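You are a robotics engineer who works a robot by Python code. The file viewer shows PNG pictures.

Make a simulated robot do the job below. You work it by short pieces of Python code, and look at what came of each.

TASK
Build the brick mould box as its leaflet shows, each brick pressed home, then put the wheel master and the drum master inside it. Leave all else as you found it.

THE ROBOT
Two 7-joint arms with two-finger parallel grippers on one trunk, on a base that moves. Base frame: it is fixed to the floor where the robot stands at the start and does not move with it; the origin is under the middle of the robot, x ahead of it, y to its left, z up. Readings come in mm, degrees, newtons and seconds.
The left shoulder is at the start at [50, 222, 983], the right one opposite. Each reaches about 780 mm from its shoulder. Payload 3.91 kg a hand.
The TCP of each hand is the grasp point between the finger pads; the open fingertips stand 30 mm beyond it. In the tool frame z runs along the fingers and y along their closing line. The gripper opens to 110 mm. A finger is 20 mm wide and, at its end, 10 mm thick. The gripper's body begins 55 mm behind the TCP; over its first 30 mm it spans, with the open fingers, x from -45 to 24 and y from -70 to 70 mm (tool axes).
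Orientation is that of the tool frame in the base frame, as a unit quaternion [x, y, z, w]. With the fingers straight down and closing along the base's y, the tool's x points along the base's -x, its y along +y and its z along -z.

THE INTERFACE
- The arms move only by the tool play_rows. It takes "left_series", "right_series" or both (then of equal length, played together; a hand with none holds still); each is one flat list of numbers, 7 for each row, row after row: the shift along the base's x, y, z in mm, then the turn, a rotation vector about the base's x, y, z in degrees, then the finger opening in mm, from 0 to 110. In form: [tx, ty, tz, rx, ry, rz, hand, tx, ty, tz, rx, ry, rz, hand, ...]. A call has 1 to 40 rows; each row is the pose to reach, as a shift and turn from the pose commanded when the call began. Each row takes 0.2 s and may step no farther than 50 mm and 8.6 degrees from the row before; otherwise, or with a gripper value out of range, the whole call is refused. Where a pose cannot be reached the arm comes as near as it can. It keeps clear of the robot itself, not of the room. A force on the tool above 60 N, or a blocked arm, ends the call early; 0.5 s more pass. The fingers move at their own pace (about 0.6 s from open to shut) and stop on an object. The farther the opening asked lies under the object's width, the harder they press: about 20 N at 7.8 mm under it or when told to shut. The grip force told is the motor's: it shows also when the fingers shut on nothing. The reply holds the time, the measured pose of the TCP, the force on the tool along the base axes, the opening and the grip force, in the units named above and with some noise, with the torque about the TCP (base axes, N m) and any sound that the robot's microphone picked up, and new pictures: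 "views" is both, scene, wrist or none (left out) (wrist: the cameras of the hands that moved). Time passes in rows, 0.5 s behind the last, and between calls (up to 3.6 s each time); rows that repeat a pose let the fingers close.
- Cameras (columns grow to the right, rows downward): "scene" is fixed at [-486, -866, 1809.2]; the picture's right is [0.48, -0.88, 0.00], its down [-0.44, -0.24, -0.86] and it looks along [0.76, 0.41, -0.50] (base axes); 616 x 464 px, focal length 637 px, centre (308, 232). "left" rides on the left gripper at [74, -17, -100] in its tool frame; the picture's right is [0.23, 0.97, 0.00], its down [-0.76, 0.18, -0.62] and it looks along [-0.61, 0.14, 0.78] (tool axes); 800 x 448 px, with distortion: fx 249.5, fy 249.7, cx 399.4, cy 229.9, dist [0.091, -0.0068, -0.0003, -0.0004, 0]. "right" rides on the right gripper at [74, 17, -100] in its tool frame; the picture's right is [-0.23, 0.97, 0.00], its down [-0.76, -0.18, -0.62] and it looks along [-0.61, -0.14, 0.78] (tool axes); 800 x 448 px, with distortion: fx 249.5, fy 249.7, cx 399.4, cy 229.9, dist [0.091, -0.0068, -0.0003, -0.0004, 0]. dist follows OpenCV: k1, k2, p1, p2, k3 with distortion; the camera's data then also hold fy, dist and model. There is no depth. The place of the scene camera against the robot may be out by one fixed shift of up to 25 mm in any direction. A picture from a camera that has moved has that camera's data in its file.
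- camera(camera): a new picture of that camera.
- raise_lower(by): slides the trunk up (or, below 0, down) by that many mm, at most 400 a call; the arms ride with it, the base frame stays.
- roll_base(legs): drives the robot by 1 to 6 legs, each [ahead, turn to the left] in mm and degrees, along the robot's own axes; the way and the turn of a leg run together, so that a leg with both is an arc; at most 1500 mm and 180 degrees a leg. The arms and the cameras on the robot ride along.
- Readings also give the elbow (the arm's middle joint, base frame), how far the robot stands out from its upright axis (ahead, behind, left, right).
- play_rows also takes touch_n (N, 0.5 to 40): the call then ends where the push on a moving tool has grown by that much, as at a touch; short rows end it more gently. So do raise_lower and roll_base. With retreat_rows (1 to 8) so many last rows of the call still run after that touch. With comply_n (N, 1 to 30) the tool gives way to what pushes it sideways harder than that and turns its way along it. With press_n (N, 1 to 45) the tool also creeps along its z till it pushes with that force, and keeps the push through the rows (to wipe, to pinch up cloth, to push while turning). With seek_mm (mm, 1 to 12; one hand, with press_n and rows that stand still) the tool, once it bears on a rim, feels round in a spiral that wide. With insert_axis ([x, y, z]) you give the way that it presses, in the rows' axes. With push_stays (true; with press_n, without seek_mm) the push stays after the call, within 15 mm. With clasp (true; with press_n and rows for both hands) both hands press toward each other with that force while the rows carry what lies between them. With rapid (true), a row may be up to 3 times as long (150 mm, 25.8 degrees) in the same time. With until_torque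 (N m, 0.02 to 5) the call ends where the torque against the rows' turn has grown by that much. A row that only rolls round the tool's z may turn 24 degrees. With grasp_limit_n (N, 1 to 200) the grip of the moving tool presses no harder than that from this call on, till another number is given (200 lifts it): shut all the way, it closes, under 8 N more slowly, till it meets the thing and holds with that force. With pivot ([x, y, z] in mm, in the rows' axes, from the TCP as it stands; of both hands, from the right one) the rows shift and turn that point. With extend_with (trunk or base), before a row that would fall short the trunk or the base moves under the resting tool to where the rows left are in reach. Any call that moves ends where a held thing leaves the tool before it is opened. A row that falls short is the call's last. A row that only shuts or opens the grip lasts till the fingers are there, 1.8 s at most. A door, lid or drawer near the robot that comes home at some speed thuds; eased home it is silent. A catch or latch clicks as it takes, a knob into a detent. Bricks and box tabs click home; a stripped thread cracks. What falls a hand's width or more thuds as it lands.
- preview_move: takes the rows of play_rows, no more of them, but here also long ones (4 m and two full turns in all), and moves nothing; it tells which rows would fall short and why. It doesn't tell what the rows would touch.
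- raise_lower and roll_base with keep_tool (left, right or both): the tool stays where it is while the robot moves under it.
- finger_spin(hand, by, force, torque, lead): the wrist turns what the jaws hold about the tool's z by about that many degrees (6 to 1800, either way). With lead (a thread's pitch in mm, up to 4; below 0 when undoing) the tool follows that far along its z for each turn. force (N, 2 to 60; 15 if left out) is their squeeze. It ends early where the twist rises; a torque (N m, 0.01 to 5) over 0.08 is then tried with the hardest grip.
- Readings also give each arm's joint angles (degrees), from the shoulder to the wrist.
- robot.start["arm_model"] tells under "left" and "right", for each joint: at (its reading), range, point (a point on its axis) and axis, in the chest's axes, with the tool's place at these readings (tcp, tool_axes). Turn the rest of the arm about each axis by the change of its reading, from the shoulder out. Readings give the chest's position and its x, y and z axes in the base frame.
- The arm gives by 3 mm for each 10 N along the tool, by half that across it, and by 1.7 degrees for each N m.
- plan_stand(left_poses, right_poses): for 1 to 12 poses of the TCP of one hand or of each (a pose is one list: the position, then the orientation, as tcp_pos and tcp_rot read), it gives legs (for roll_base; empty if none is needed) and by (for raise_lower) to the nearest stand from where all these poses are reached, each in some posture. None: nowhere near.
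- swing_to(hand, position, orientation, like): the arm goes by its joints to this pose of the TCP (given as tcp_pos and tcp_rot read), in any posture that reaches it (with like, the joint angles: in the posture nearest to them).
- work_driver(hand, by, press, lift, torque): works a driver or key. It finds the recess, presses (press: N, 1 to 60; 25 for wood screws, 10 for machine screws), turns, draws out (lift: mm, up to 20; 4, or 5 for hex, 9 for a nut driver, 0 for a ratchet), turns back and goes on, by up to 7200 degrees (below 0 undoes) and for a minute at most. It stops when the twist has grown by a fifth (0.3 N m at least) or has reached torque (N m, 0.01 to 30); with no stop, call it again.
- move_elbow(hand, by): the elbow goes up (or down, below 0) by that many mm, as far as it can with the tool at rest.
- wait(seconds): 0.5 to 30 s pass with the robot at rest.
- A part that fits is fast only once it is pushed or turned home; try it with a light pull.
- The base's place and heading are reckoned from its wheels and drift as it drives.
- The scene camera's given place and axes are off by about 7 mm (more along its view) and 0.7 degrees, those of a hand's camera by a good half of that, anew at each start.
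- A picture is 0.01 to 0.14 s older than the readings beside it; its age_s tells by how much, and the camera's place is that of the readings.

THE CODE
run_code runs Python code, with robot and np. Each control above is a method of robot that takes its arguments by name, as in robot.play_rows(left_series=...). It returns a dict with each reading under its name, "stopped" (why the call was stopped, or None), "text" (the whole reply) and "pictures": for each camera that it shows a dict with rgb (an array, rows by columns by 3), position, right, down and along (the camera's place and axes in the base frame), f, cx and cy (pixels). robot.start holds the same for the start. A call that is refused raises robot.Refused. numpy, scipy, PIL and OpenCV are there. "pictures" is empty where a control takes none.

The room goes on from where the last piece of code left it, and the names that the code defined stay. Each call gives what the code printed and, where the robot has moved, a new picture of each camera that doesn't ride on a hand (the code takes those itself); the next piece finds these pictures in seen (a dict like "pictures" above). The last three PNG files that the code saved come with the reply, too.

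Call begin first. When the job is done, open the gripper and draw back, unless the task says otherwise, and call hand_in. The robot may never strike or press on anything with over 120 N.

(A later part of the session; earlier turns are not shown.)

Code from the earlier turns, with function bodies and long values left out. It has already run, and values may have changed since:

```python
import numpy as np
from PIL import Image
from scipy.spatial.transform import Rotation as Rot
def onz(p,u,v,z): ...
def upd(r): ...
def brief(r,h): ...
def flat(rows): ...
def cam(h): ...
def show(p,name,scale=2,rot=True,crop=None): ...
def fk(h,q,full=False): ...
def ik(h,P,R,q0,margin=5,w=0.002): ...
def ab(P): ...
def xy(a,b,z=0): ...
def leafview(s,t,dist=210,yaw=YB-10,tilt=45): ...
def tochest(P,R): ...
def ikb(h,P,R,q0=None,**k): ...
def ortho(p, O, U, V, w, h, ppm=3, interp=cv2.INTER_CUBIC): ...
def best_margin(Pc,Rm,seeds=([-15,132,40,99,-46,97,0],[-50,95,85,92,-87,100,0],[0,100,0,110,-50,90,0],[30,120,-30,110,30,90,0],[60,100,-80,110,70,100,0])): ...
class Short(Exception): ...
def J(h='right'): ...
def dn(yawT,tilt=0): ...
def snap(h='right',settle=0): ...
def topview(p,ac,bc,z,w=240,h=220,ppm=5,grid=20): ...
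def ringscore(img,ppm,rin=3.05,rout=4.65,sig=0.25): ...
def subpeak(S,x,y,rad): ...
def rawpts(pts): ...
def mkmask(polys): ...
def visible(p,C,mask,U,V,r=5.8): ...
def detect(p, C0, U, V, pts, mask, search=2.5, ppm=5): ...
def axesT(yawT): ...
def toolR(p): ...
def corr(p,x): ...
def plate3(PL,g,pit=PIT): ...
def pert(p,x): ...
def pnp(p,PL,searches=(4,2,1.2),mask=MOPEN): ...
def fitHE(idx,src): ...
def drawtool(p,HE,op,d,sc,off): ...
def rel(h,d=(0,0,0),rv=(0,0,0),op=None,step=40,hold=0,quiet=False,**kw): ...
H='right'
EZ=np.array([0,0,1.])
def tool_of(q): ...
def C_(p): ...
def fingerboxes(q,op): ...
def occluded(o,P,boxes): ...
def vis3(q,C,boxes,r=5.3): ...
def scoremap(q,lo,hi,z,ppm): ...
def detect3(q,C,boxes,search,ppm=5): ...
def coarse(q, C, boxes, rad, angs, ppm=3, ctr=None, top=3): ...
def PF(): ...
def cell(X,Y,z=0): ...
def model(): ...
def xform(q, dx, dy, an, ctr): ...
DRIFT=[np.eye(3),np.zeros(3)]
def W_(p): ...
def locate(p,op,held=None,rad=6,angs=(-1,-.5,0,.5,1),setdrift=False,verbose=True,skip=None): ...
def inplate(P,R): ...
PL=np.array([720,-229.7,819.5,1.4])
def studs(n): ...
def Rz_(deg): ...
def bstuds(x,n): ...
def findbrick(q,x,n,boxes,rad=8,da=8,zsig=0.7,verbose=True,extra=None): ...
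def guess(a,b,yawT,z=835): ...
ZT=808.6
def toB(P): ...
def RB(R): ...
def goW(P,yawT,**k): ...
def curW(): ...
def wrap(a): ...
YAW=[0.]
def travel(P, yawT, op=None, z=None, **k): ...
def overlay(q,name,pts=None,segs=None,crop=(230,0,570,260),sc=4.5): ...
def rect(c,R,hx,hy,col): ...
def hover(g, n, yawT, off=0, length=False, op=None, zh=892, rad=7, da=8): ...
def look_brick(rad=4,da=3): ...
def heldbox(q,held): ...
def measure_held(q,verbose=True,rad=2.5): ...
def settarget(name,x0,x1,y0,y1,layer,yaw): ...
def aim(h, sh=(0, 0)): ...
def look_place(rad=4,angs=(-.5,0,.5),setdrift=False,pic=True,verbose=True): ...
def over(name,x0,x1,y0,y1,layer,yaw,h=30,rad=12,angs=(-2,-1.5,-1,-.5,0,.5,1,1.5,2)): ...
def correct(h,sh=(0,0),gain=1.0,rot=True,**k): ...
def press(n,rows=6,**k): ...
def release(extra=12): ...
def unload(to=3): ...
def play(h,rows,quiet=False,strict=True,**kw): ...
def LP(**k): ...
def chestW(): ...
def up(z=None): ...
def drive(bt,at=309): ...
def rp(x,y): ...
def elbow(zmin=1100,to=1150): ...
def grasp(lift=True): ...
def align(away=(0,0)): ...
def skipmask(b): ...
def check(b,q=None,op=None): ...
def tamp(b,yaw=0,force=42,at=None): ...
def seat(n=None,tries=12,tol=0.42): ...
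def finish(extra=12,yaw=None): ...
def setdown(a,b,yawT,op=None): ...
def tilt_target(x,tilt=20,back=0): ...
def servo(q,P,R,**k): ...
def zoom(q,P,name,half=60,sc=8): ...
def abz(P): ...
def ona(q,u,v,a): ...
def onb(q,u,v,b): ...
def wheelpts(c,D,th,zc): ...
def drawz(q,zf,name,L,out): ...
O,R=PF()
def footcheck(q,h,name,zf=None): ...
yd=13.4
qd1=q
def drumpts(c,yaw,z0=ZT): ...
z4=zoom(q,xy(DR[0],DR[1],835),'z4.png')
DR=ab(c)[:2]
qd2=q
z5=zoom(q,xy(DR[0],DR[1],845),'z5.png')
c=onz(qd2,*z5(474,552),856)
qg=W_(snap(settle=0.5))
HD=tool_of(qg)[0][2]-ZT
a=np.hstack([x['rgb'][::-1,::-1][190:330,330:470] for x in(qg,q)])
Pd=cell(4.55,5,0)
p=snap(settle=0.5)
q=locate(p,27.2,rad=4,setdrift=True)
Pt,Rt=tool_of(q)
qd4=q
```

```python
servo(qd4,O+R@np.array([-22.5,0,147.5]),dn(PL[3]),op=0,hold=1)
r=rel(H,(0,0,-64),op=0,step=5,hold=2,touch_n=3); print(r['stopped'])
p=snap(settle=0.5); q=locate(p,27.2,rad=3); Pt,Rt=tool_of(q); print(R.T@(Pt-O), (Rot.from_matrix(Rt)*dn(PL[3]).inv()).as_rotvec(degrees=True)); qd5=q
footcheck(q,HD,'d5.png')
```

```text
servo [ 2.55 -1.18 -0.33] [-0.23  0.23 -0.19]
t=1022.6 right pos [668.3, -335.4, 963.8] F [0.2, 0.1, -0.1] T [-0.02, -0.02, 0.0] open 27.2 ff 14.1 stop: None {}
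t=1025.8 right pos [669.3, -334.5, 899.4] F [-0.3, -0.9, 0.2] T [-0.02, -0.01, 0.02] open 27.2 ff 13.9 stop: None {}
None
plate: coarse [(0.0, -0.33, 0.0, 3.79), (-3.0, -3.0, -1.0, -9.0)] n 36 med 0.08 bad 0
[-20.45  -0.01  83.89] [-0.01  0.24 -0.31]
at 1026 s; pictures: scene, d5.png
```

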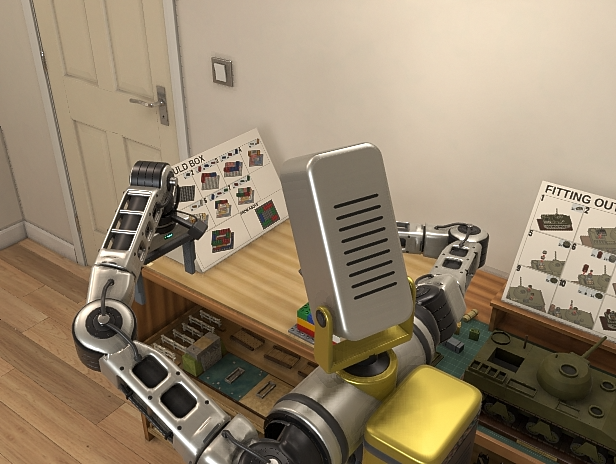

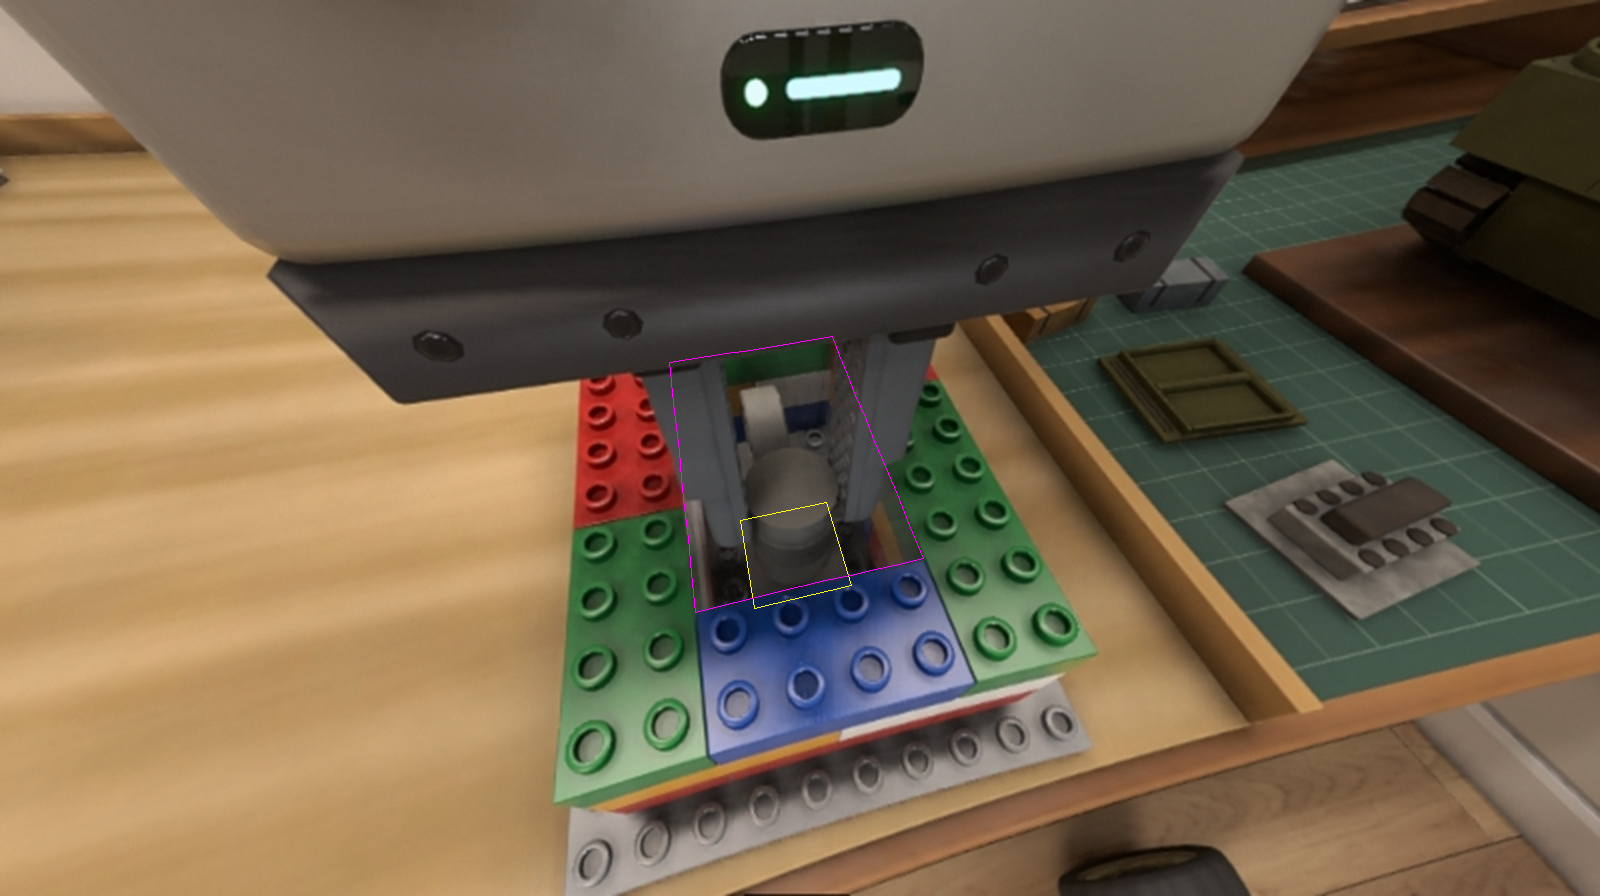

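```python
d=DRIFT[0].T@(R@np.array([-1.5,0,-16.0]))
r=rel(H,d,op=0,step=0.8,hold=2,touch_n=2); print(r['stopped'])
r=upd(robot.wait(seconds=0.7)); brief(r,H)
p=snap(); q=locate(p,27.2,rad=3); Pt,Rt=tool_of(q); print(R.T@(Pt-O),'expected z',HD+4.5)
footcheck(q,HD,'d6.png')
```

```text
t=1030.9 right pos [667.9, -332.8, 887.6] F [-1.0, 0.5, 1.5] T [-0.01, 0.0, -0.03] open 27.2 ff 14.0 stop: stopped in row 20 (right hand): the force on the tool changed by as much as was asked; the commanded pose now lies on the row's line, as far along as the tool got {}
stopped in row 20 (right hand): the force on the tool changed by as much as was asked; the commanded pose now lies on the row's line, as far along as the tool got
t=1031.6 right pos [667.9, -335.9, 885.8] F [-0.5, 0.1, -0.4] T [-0.01, 0.0, 0.0] open 27.2 ff 14.0 stop: None {}
plate: coarse [(-0.67, 0.0, 0.0, 3.15), (-3.0, -3.0, -1.0, -9.0)] n 37 med 0.06 bad 0
[-22.06  -0.27  71.46] expected z 70.95162235278792
at 1032 s; pictures: scene, d6.png
```

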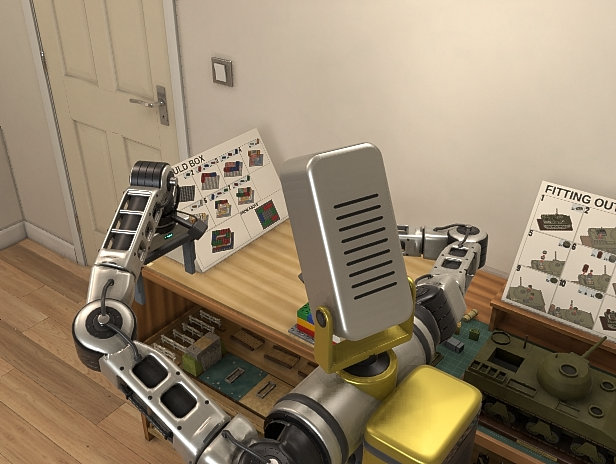

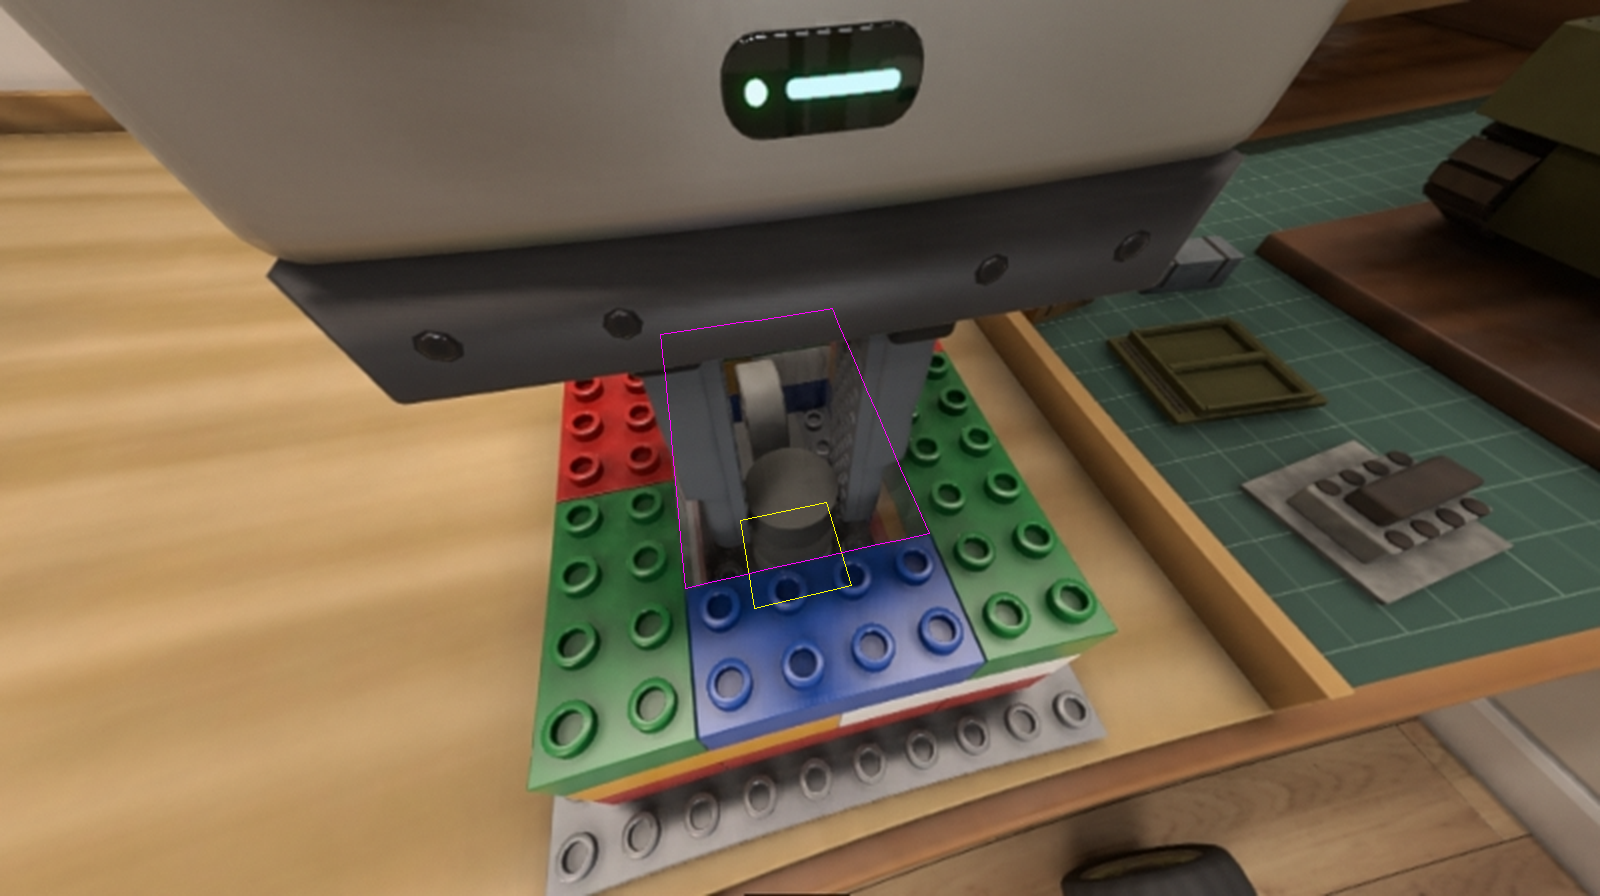

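```python
r=rel(H,(0,0,0),op=34,hold=3)
r=rel(H,(0,0,28),op=34,step=4,touch_n=4); print(r['stopped'])
r=rel(H,(0,0,35),op=34,step=15,hold=1)
P=cell(9.5,5,0); P[2]=950
goW(P,PL[3],op=90,step=20,hold=2)
p=snap(settle=0.5); q=locate(p,90,rad=4,setdrift=True); show(q,'f1.png'); qf1=q
topview(q,PL[0],PL[1],872.6,w=220,h=190,ppm=5).save('f1t.png')
```

```text
t=1032.7 right pos [668.0, -335.9, 885.8] F [-0.3, 0.3, -0.6] T [-0.05, 0.0, 0.0] open 33.8 ff 0.1 stop: None {}
t=1034.5 right pos [669.2, -334.6, 914.2] F [0.2, -0.3, -0.1] T [0.0, 0.01, 0.02] open 33.8 ff 0.1 stop: None {}
None
t=1035.4 right pos [667.8, -334.4, 949.5] F [-0.5, 0.1, -0.3] T [0.0, -0.02, -0.04] open 33.8 ff 0.0 stop: None {}
t=1036.9 right pos [746.6, -348.4, 950.6] F [0.5, -1.1, 0.1] T [0.01, -0.02, -0.01] open 89.7 ff 0.0 stop: None {}
plate: coarse [(-0.33, 0.67, 0.0, 3.02), (-4.0, -4.0, -1.0, -9.0)] n 42 med 0.09 bad 9
drift [-7.73 16.34 -0.19] 3.86
at 1037 s; pictures: scene, f1.png, f1t.png
```

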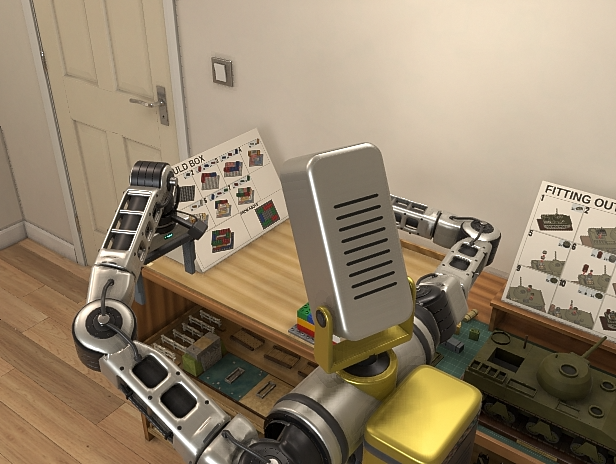

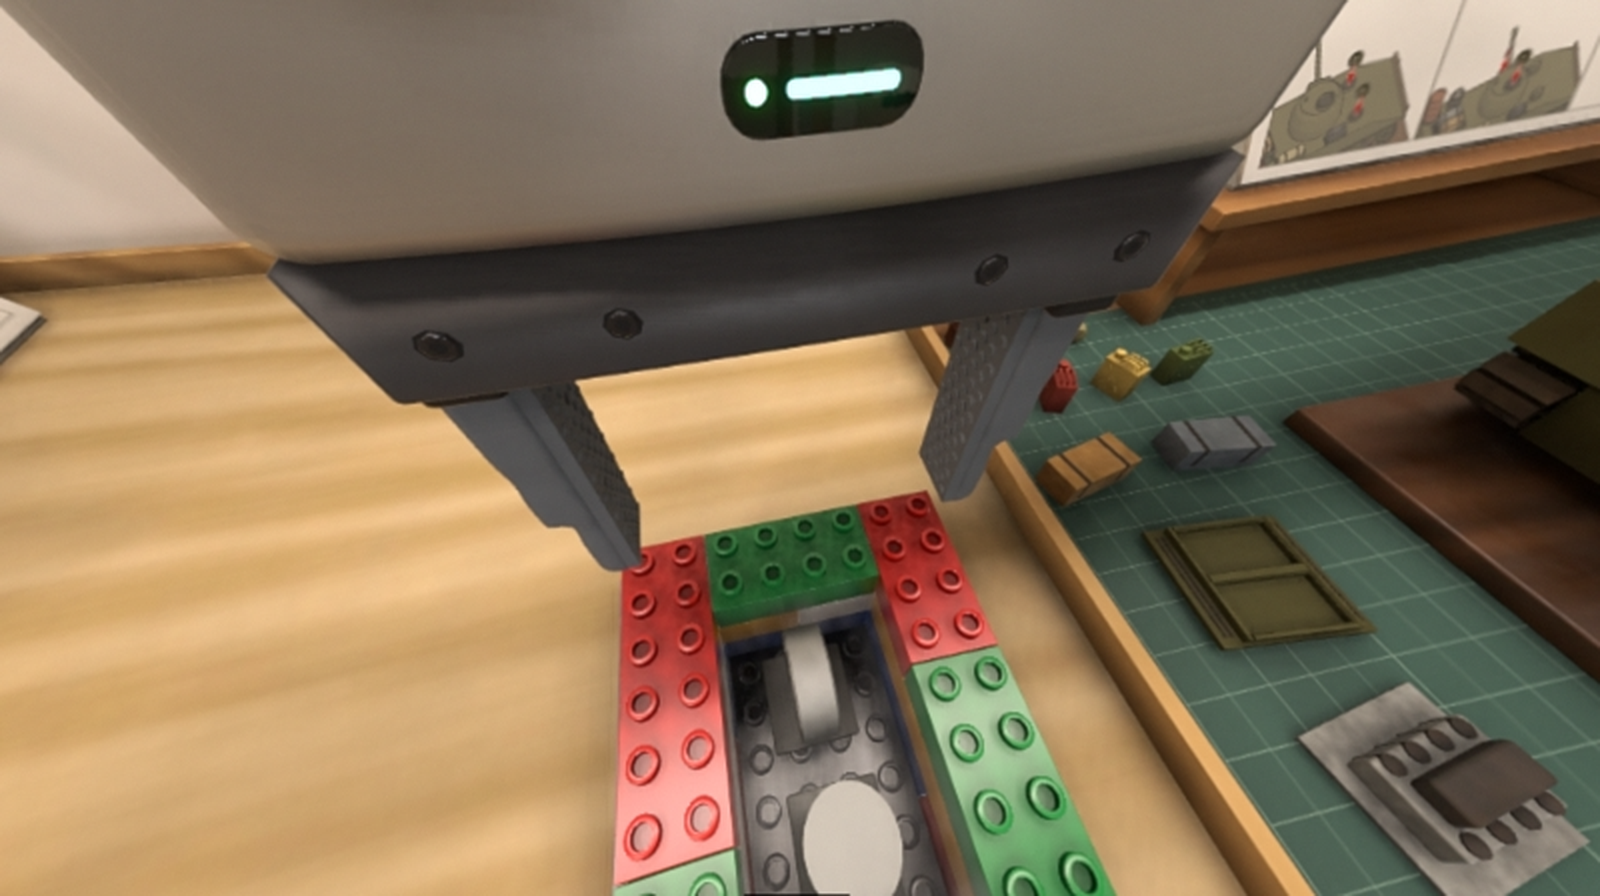

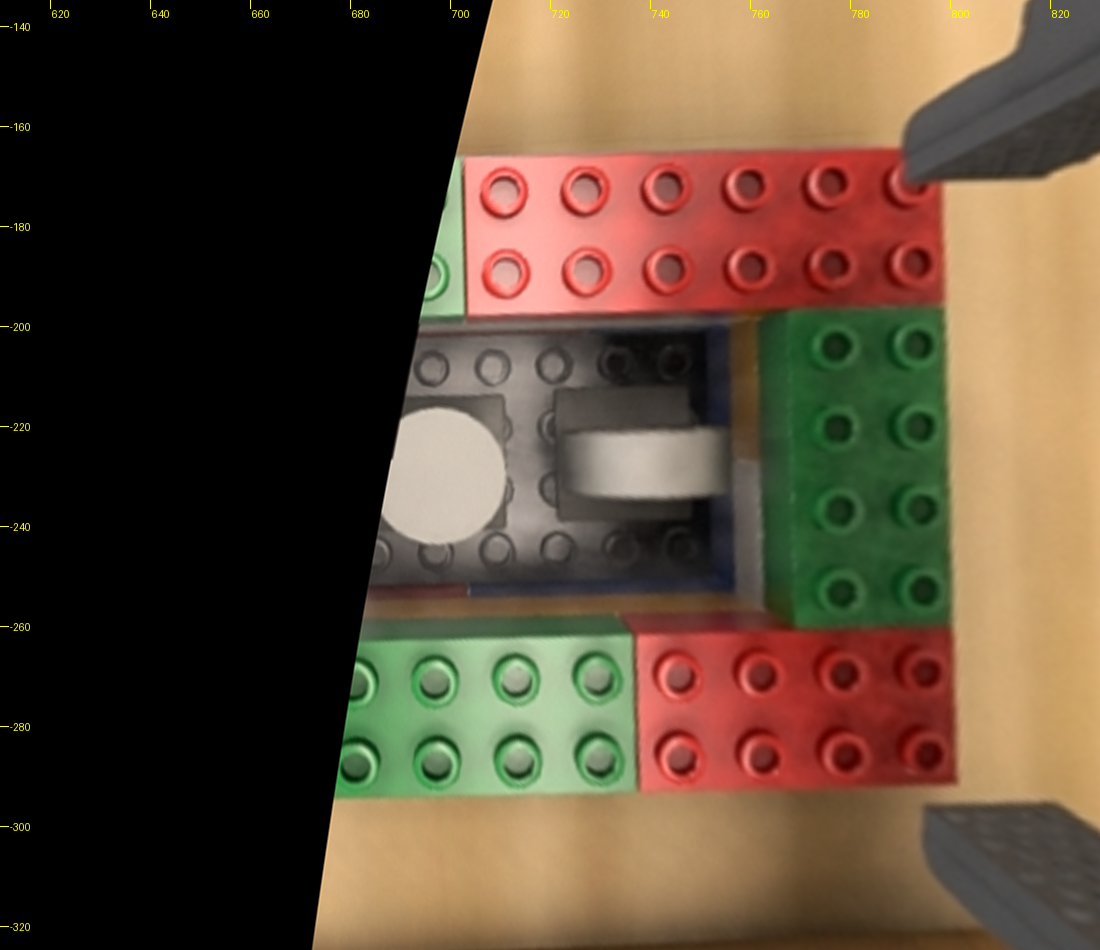

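```python
def sideview(q,side,ppm=7):
    # rectified outer wall face
    c={'+Y':((11,9),(-1,0),160),'-Y':((1,1),(1,0),160),'-X':((1,9),(0,-1),128),'+X':((11,1),(0,1),128)}[side]
    ex=R@np.array([*c[1],0.]); o=cell(*c[0],70)-ex*10
    return ortho(q,o,ex,-EZ,c[2]+20,80,ppm)
V={}
travel(cell(6,5,0)*[1,1,0]+R@np.array([0,95,0])+[0,0,925],-90+PL[3],op=110,z=950)
p=snap(settle=0.5); V['+Y']=locate(p,110,rad=6); show(p,'s1.png')
Image.fromarray(sideview(V['+Y'],'+Y')).save('s1r.png')
```

```text
t=1041.3 right pos [705.9, -245.2, 922.9] F [0.2, -0.6, 0.0] T [-0.02, 0.01, 0.0] open 109.8 ff 0.1 stop: None {}
J [69.2, 64.1, -60.4, 85.3, -99.8, 100.0, 17.9] elbow [ 789.54 -424.24] 1065.5 chest [ 300.31 -591.53] 1108.7
plate: coarse [(0.33, -1.33, 0.0, 3.02), (2.33, 5.67, 0.0, 1.33)] n 32 med 0.07 bad 2
at 1042 s; pictures: scene, s1.png, s1r.png
```

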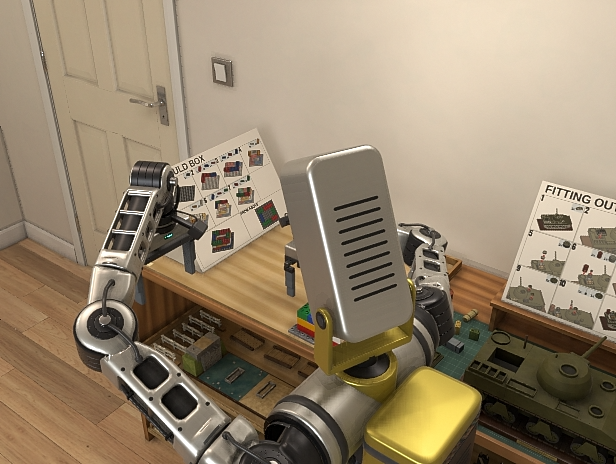

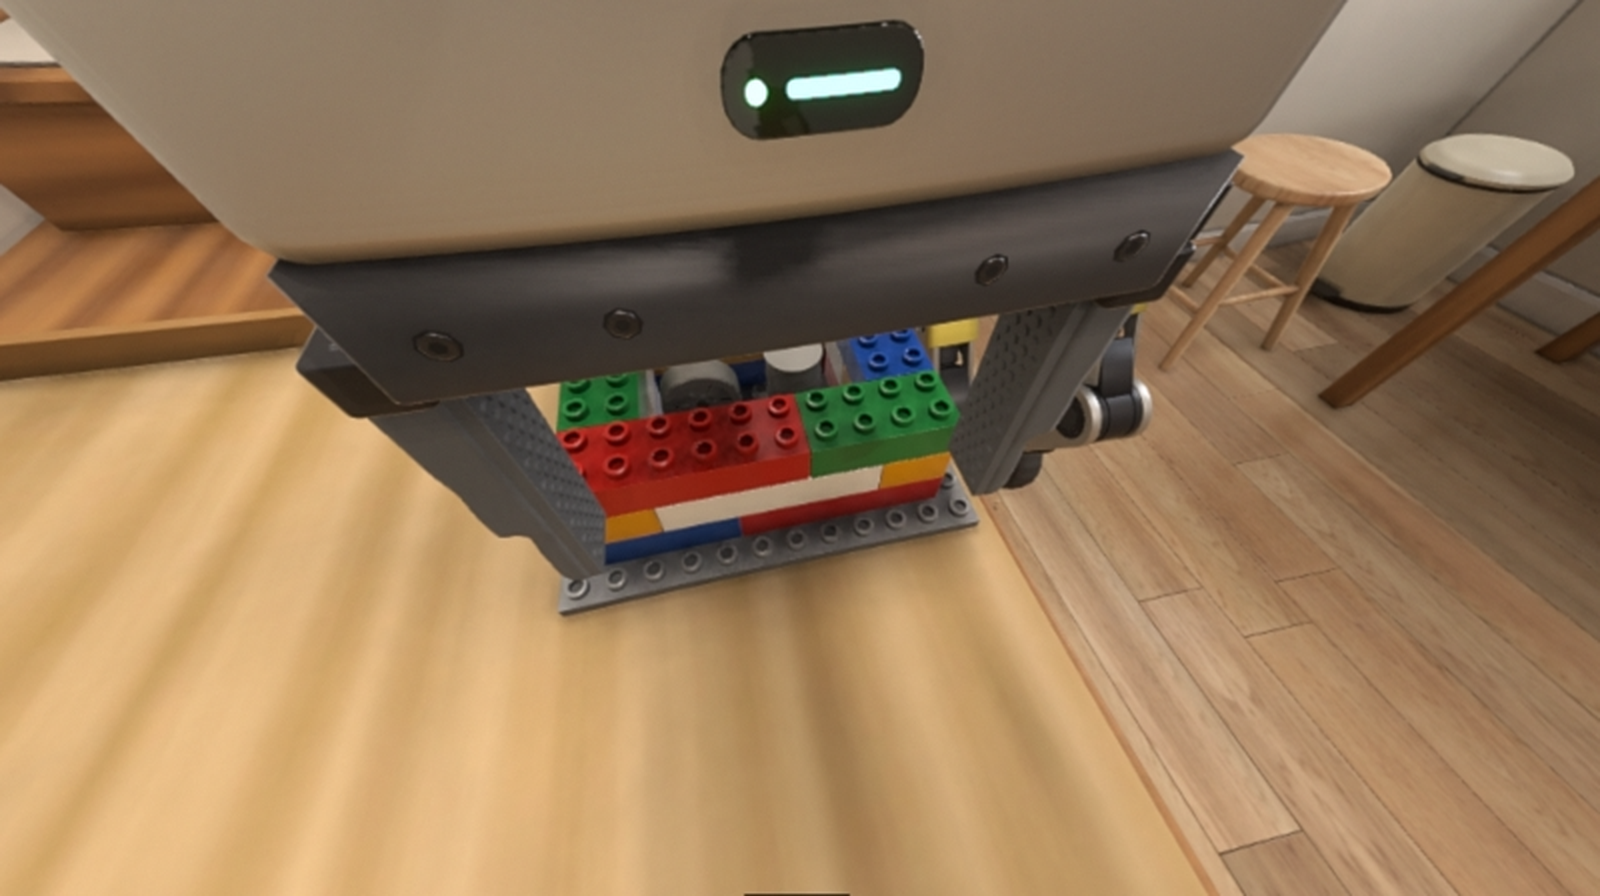

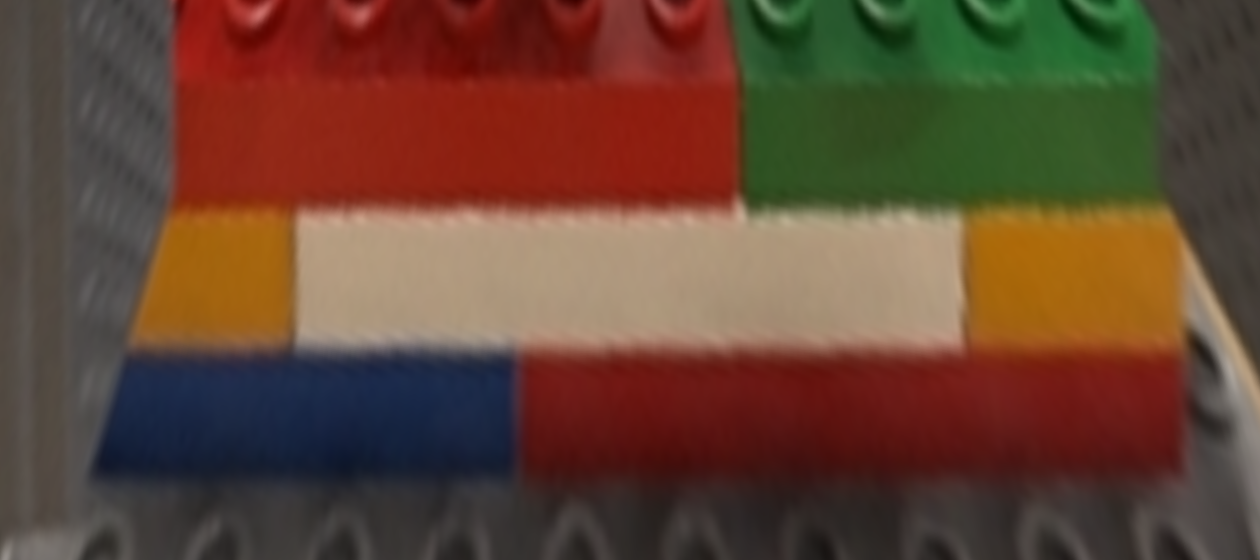

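```python
c0=cell(6,5,0)*[1,1,0]
for side,off,yawT,zz in(('+X',(110,0),-180,930),('-X',(-105,0),0,930),('-Y',(0,-80),80,945)):
    travel(c0+R@np.array([*off,0])+[0,0,zz],yawT+PL[3],op=110,z=955)
    p=snap(settle=0.5); V[side]=locate(p,110,rad=6)
up()
ims=[sideview(V[s],s,6) for s in('+X','-X','-Y')]; w=max(i.shape[1] for i in ims)
Image.fromarray(np.vstack([np.pad(i,((0,6),(0,w-i.shape[1]),(0,0))) for i in ims])).save('s2r.png')
Image.fromarray(np.vstack([V[s]['rgb'][::-1,::-1][120:400,200:600] for s in('+X','-X','-Y')])).resize((800,1680),Image.LANCZOS).save('s2.png')
```

```text
t=1046.3 right pos [799.2, -357.9, 930.8] F [0.4, 0.0, -0.5] T [-0.01, 0.02, 0.02] open 109.8 ff 0.0 stop: None {}
J [60.5, 87.0, -56.9, 90.2, -91.5, 94.0, 92.5] elbow [ 822.1  -530.08] 1104.8 chest [ 300.22 -591.64] 1108.7
plate: coarse [(0.33, -1.33, 0.0, 3.45), (3.67, 5.67, -0.5, 1.19)] n 41 med 0.05 bad 0
t=1054.2 right pos [587.2, -319.4, 930.2] F [-0.3, -0.3, 0.6] T [0.01, -0.03, 0.0] open 109.8 ff 0.2 stop: None {}
J [59.8, 70.1, -54.4, 119.1, -95.4, 100.9, -44.5] elbow [ 803.6  -459.55] 1068.9 chest [ 300.5  -592.91] 1116.4
plate: coarse [(0.67, -0.33, 0.0, 3.41), (-6.0, -6.0, -1.0, -9.0)] n 42 med 0.05 bad 0
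t=1058.9 right pos [676.1, -416.6, 945.6] F [-1.2, -0.9, 0.2] T [0.01, -0.01, 0.02] open 109.8 ff 0.0 stop: None {}
J [54.2, 101.8, -54.7, 124.6, -84.6, 86.1, -144.9] elbow [ 820.7  -595.29] 1152.8 chest [ 300.41 -593.03] 1116.4
plate: coarse [(-0.33, -1.0, 0.0, 3.3), (-1.33, 6.0, 0.5, 1.13)] n 40 med 0.06 bad 2
at 1060 s; pictures: scene, s2r.png, s2.png
```

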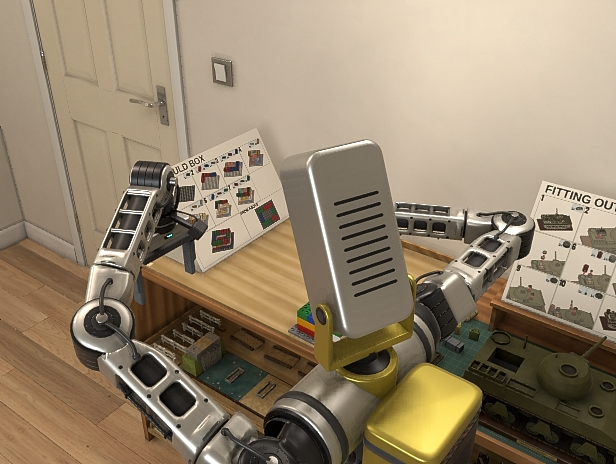

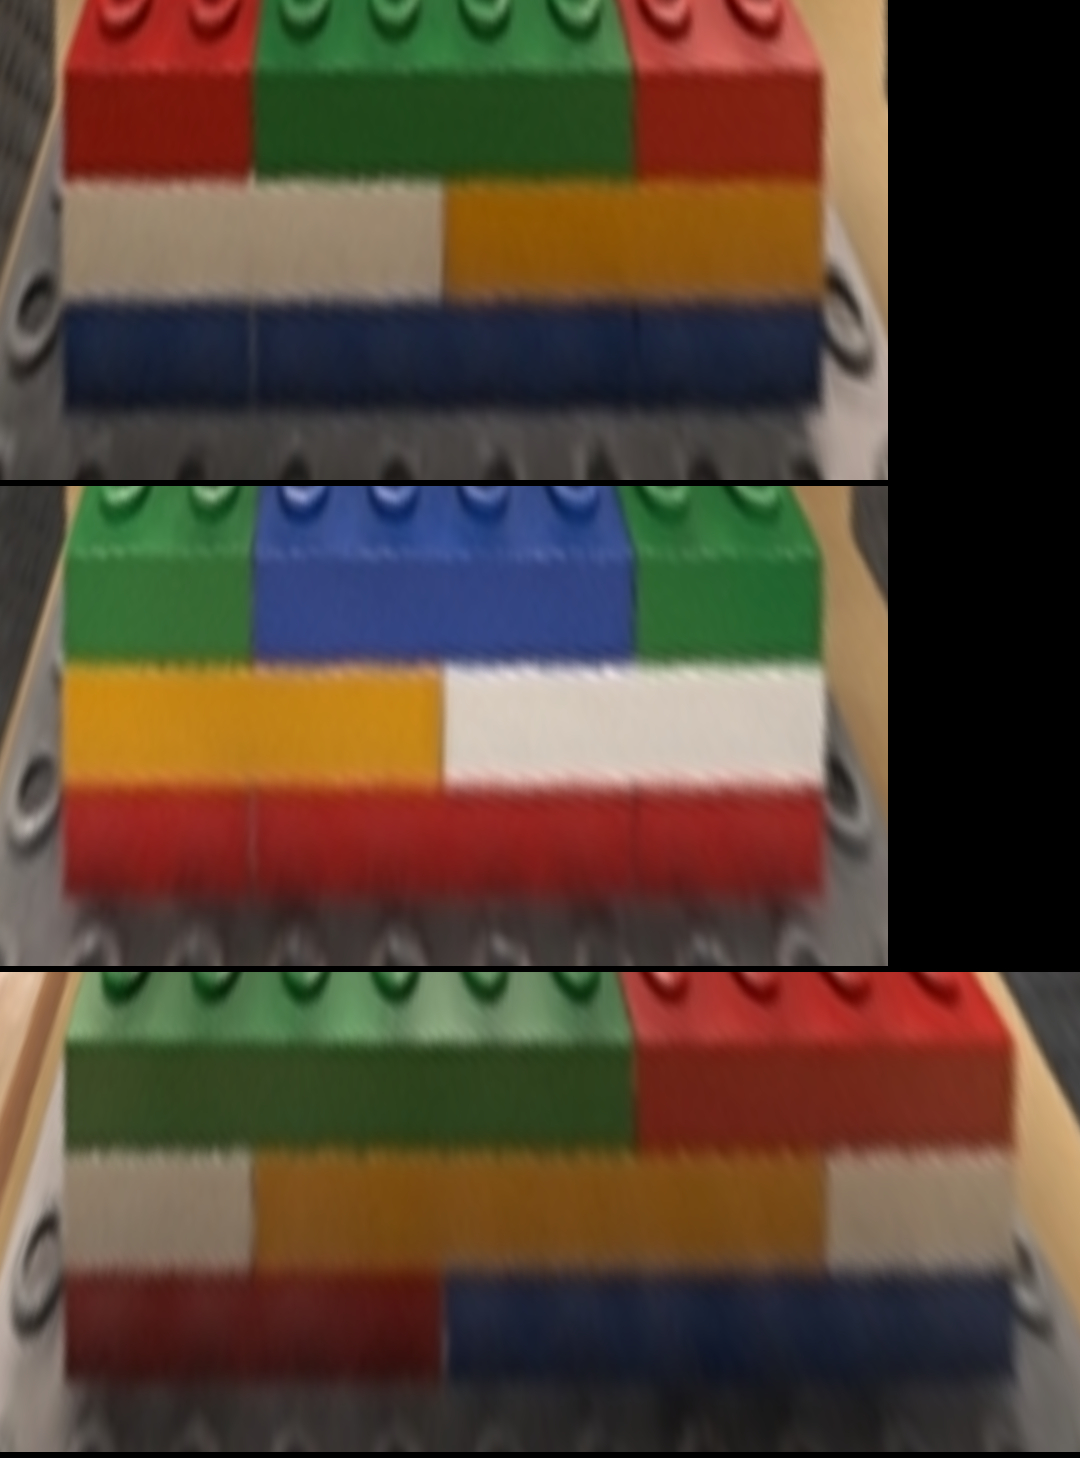

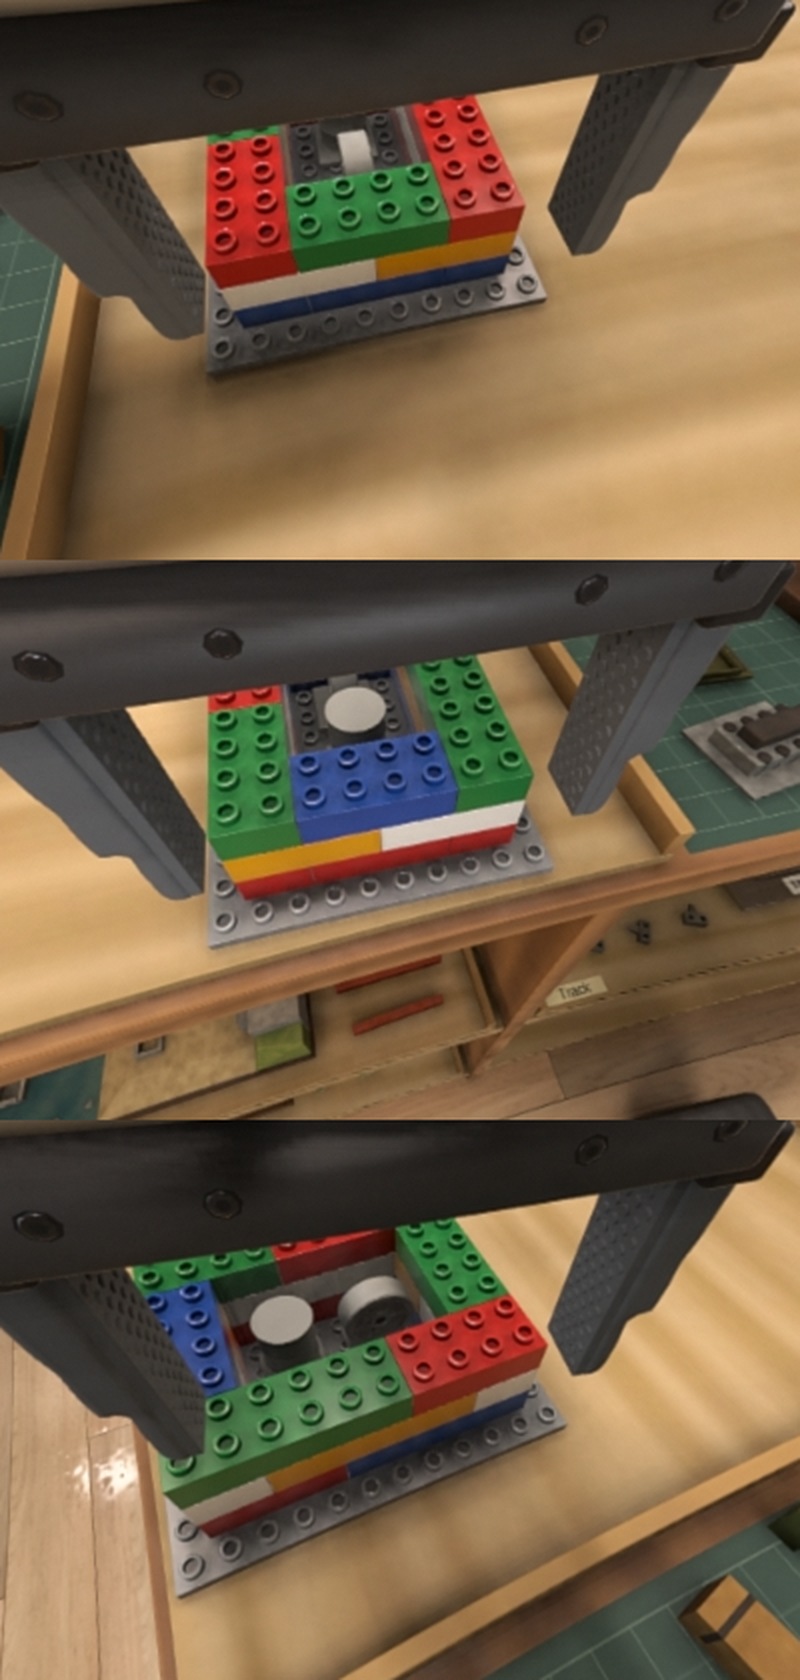

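```python
travel(xy(720,-200,1040),0,op=110,z=1040)
p=snap(settle=0.5); show(p,'f2.png')
travel(xy(600,-130,1090),0,op=110,z=1040)
r=upd(robot.wait(seconds=2)); brief(r,H)
s0=robot.start['pictures']['scene']['rgb']; s1=robot.camera(camera='scene')['pictures']['scene']['rgb']
Image.fromarray(np.vstack([s0,s1])).resize((1232,1856),Image.LANCZOS).save('cmp.png')
```

```text
t=1064.8 right pos [696.5, -308.7, 1040.3] F [-0.4, -0.3, -0.4] T [0.01, 0.0, 0.04] open 109.8 ff 0.1 stop: None {}
J [75.7, 72.2, -50.8, 97.9, -91.1, 116.0, -64.9] elbow [ 808.79 -461.36] 1105.9 chest [ 298.72 -592.45] 1119.2
t=1067.3 right pos [593.2, -216.7, 1090.4] F [0.4, 0.1, 0.5] T [0.0, 0.0, 0.02] open 109.8 ff 0.1 stop: None {}
J [102.9, 50.7, -77.8, 85.3, -83.2, 112.5, -51.8] elbow [ 750.35 -364.74] 1166.2 chest [ 299.56 -592.74] 1116.5
t=1069.3 right pos [593.3, -216.8, 1090.4] F [-0.3, -0.3, 0.3] T [0.02, -0.03, 0.02] open 109.8 ff 0.1 stop: None {}
at 1069 s; pictures: scene, f2.png, cmp.png
```

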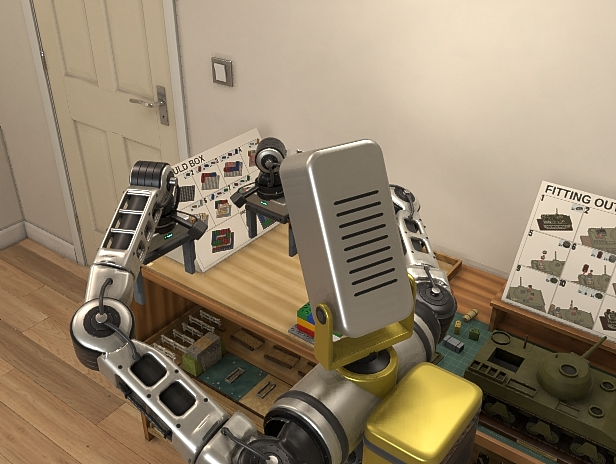

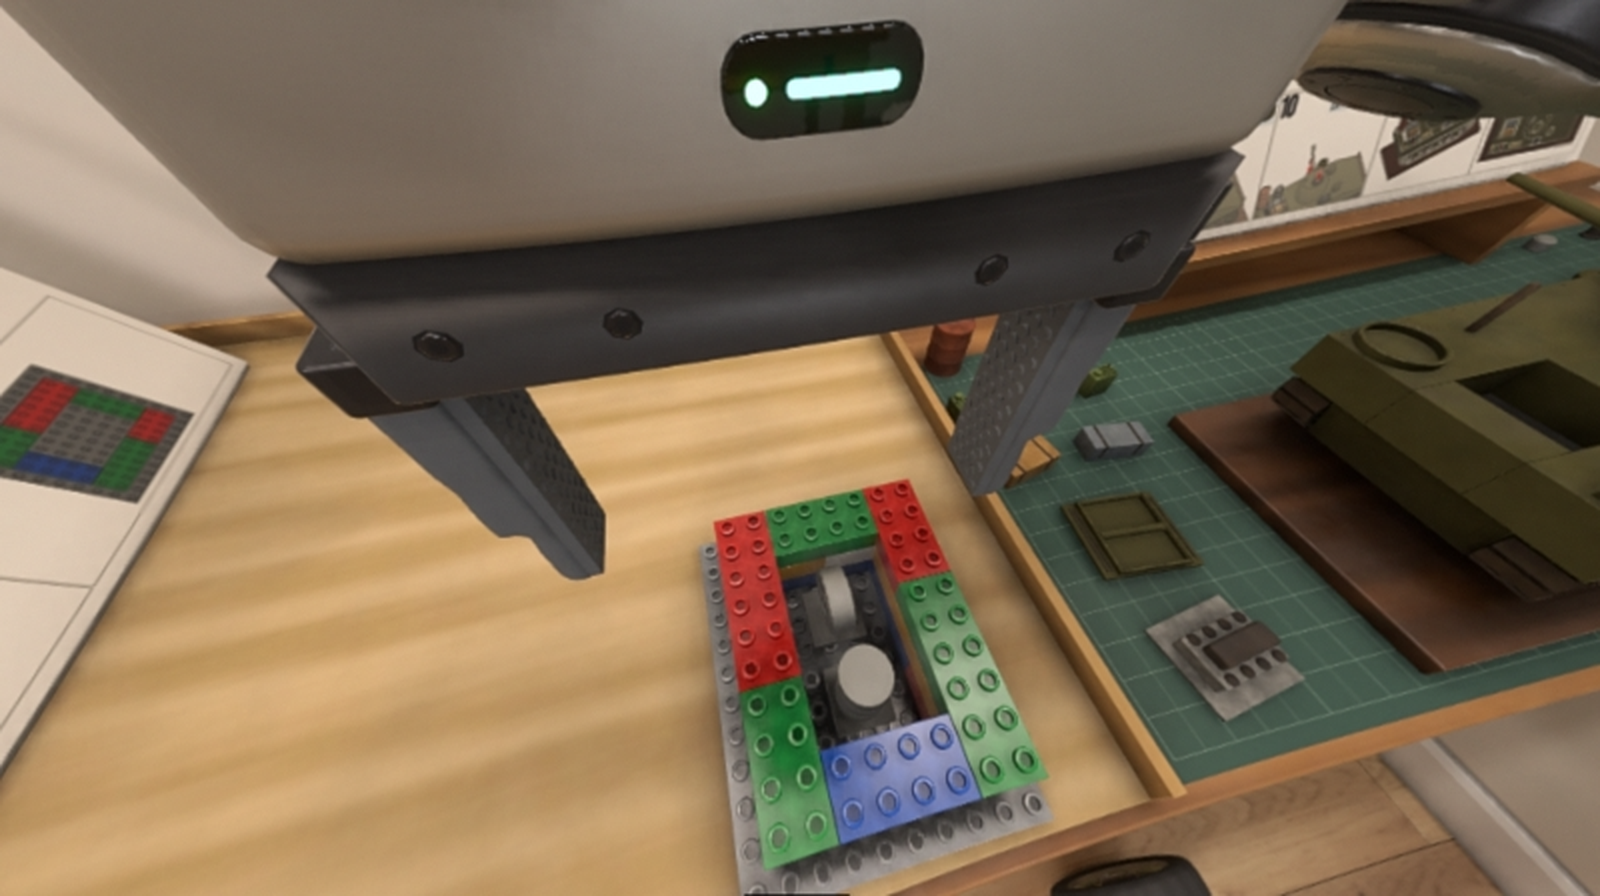

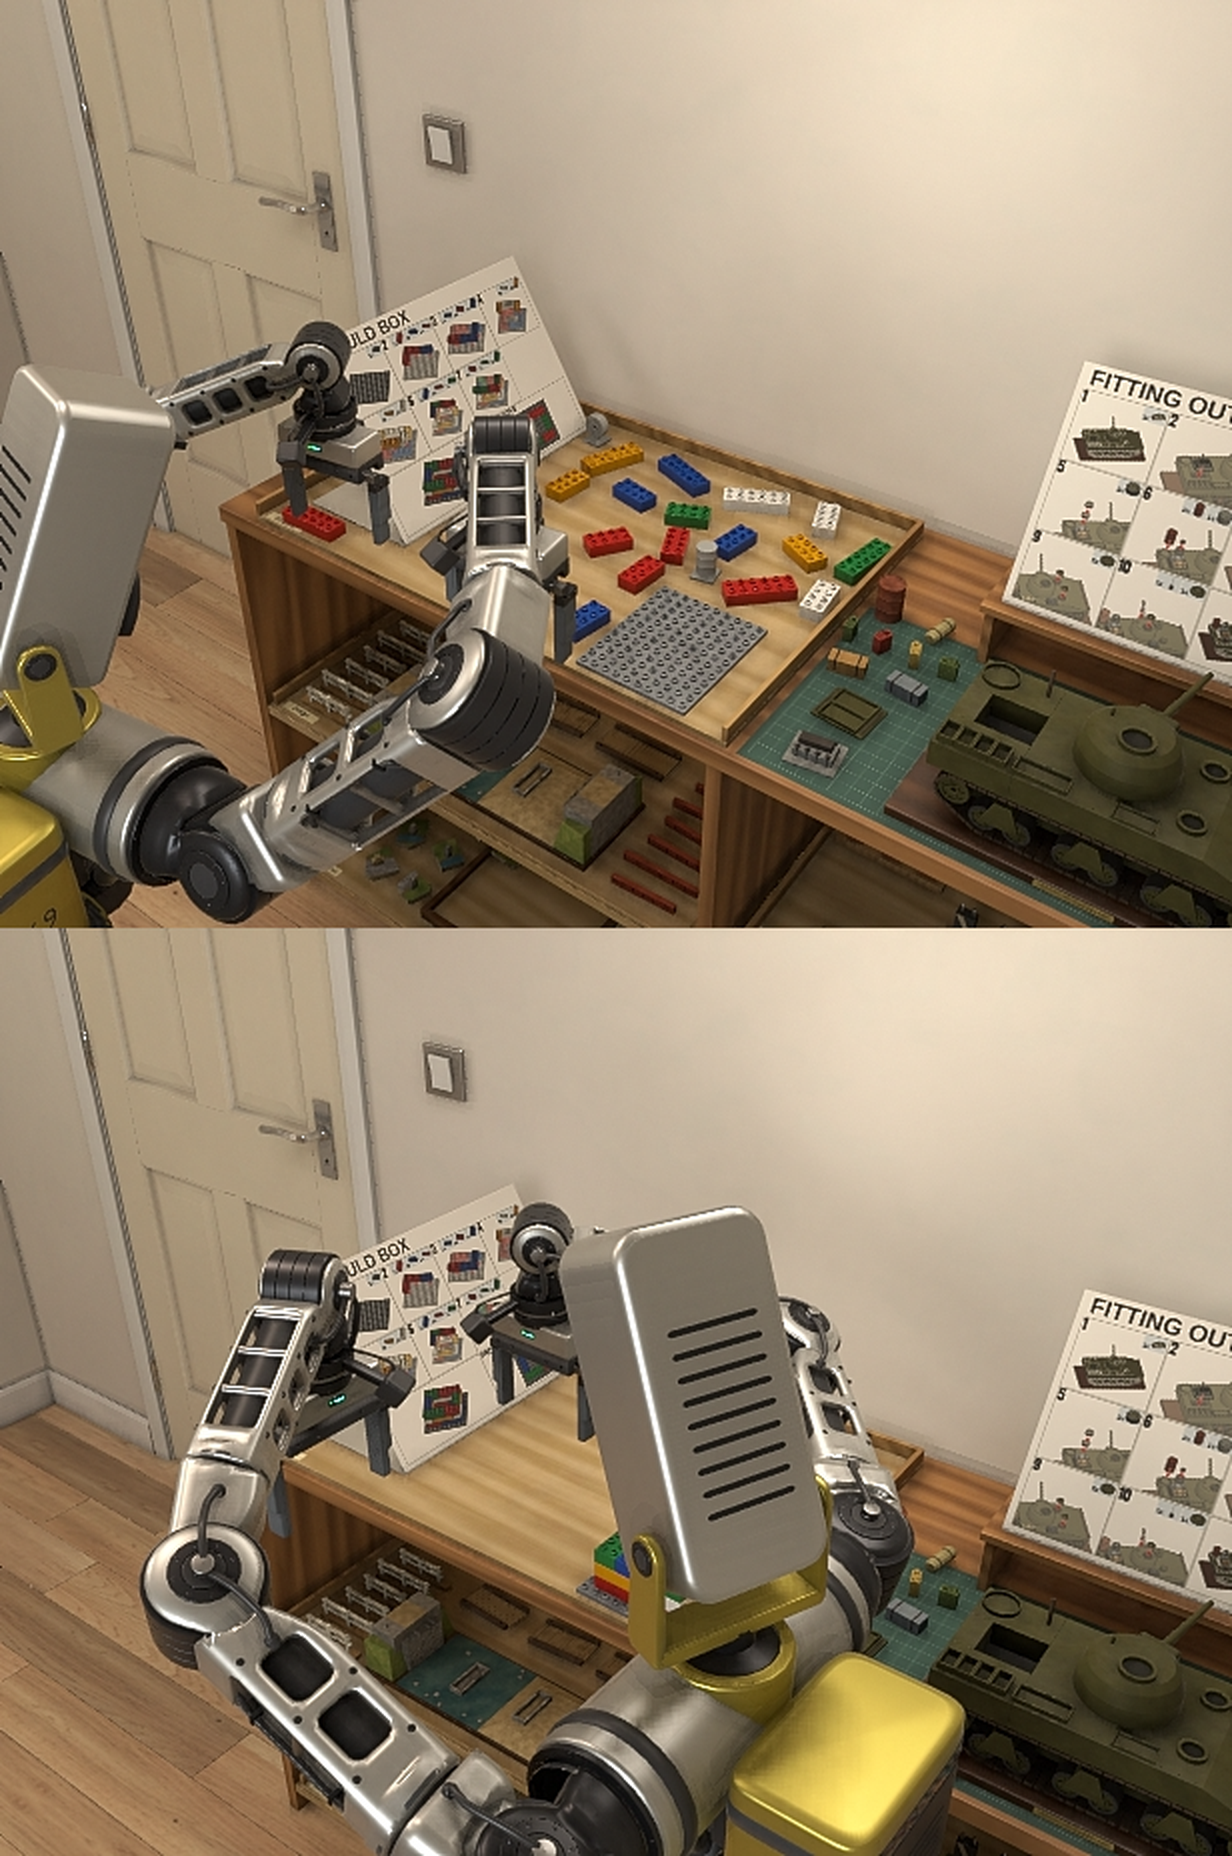

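Request:
hand_in()

```text
Handed in.
```

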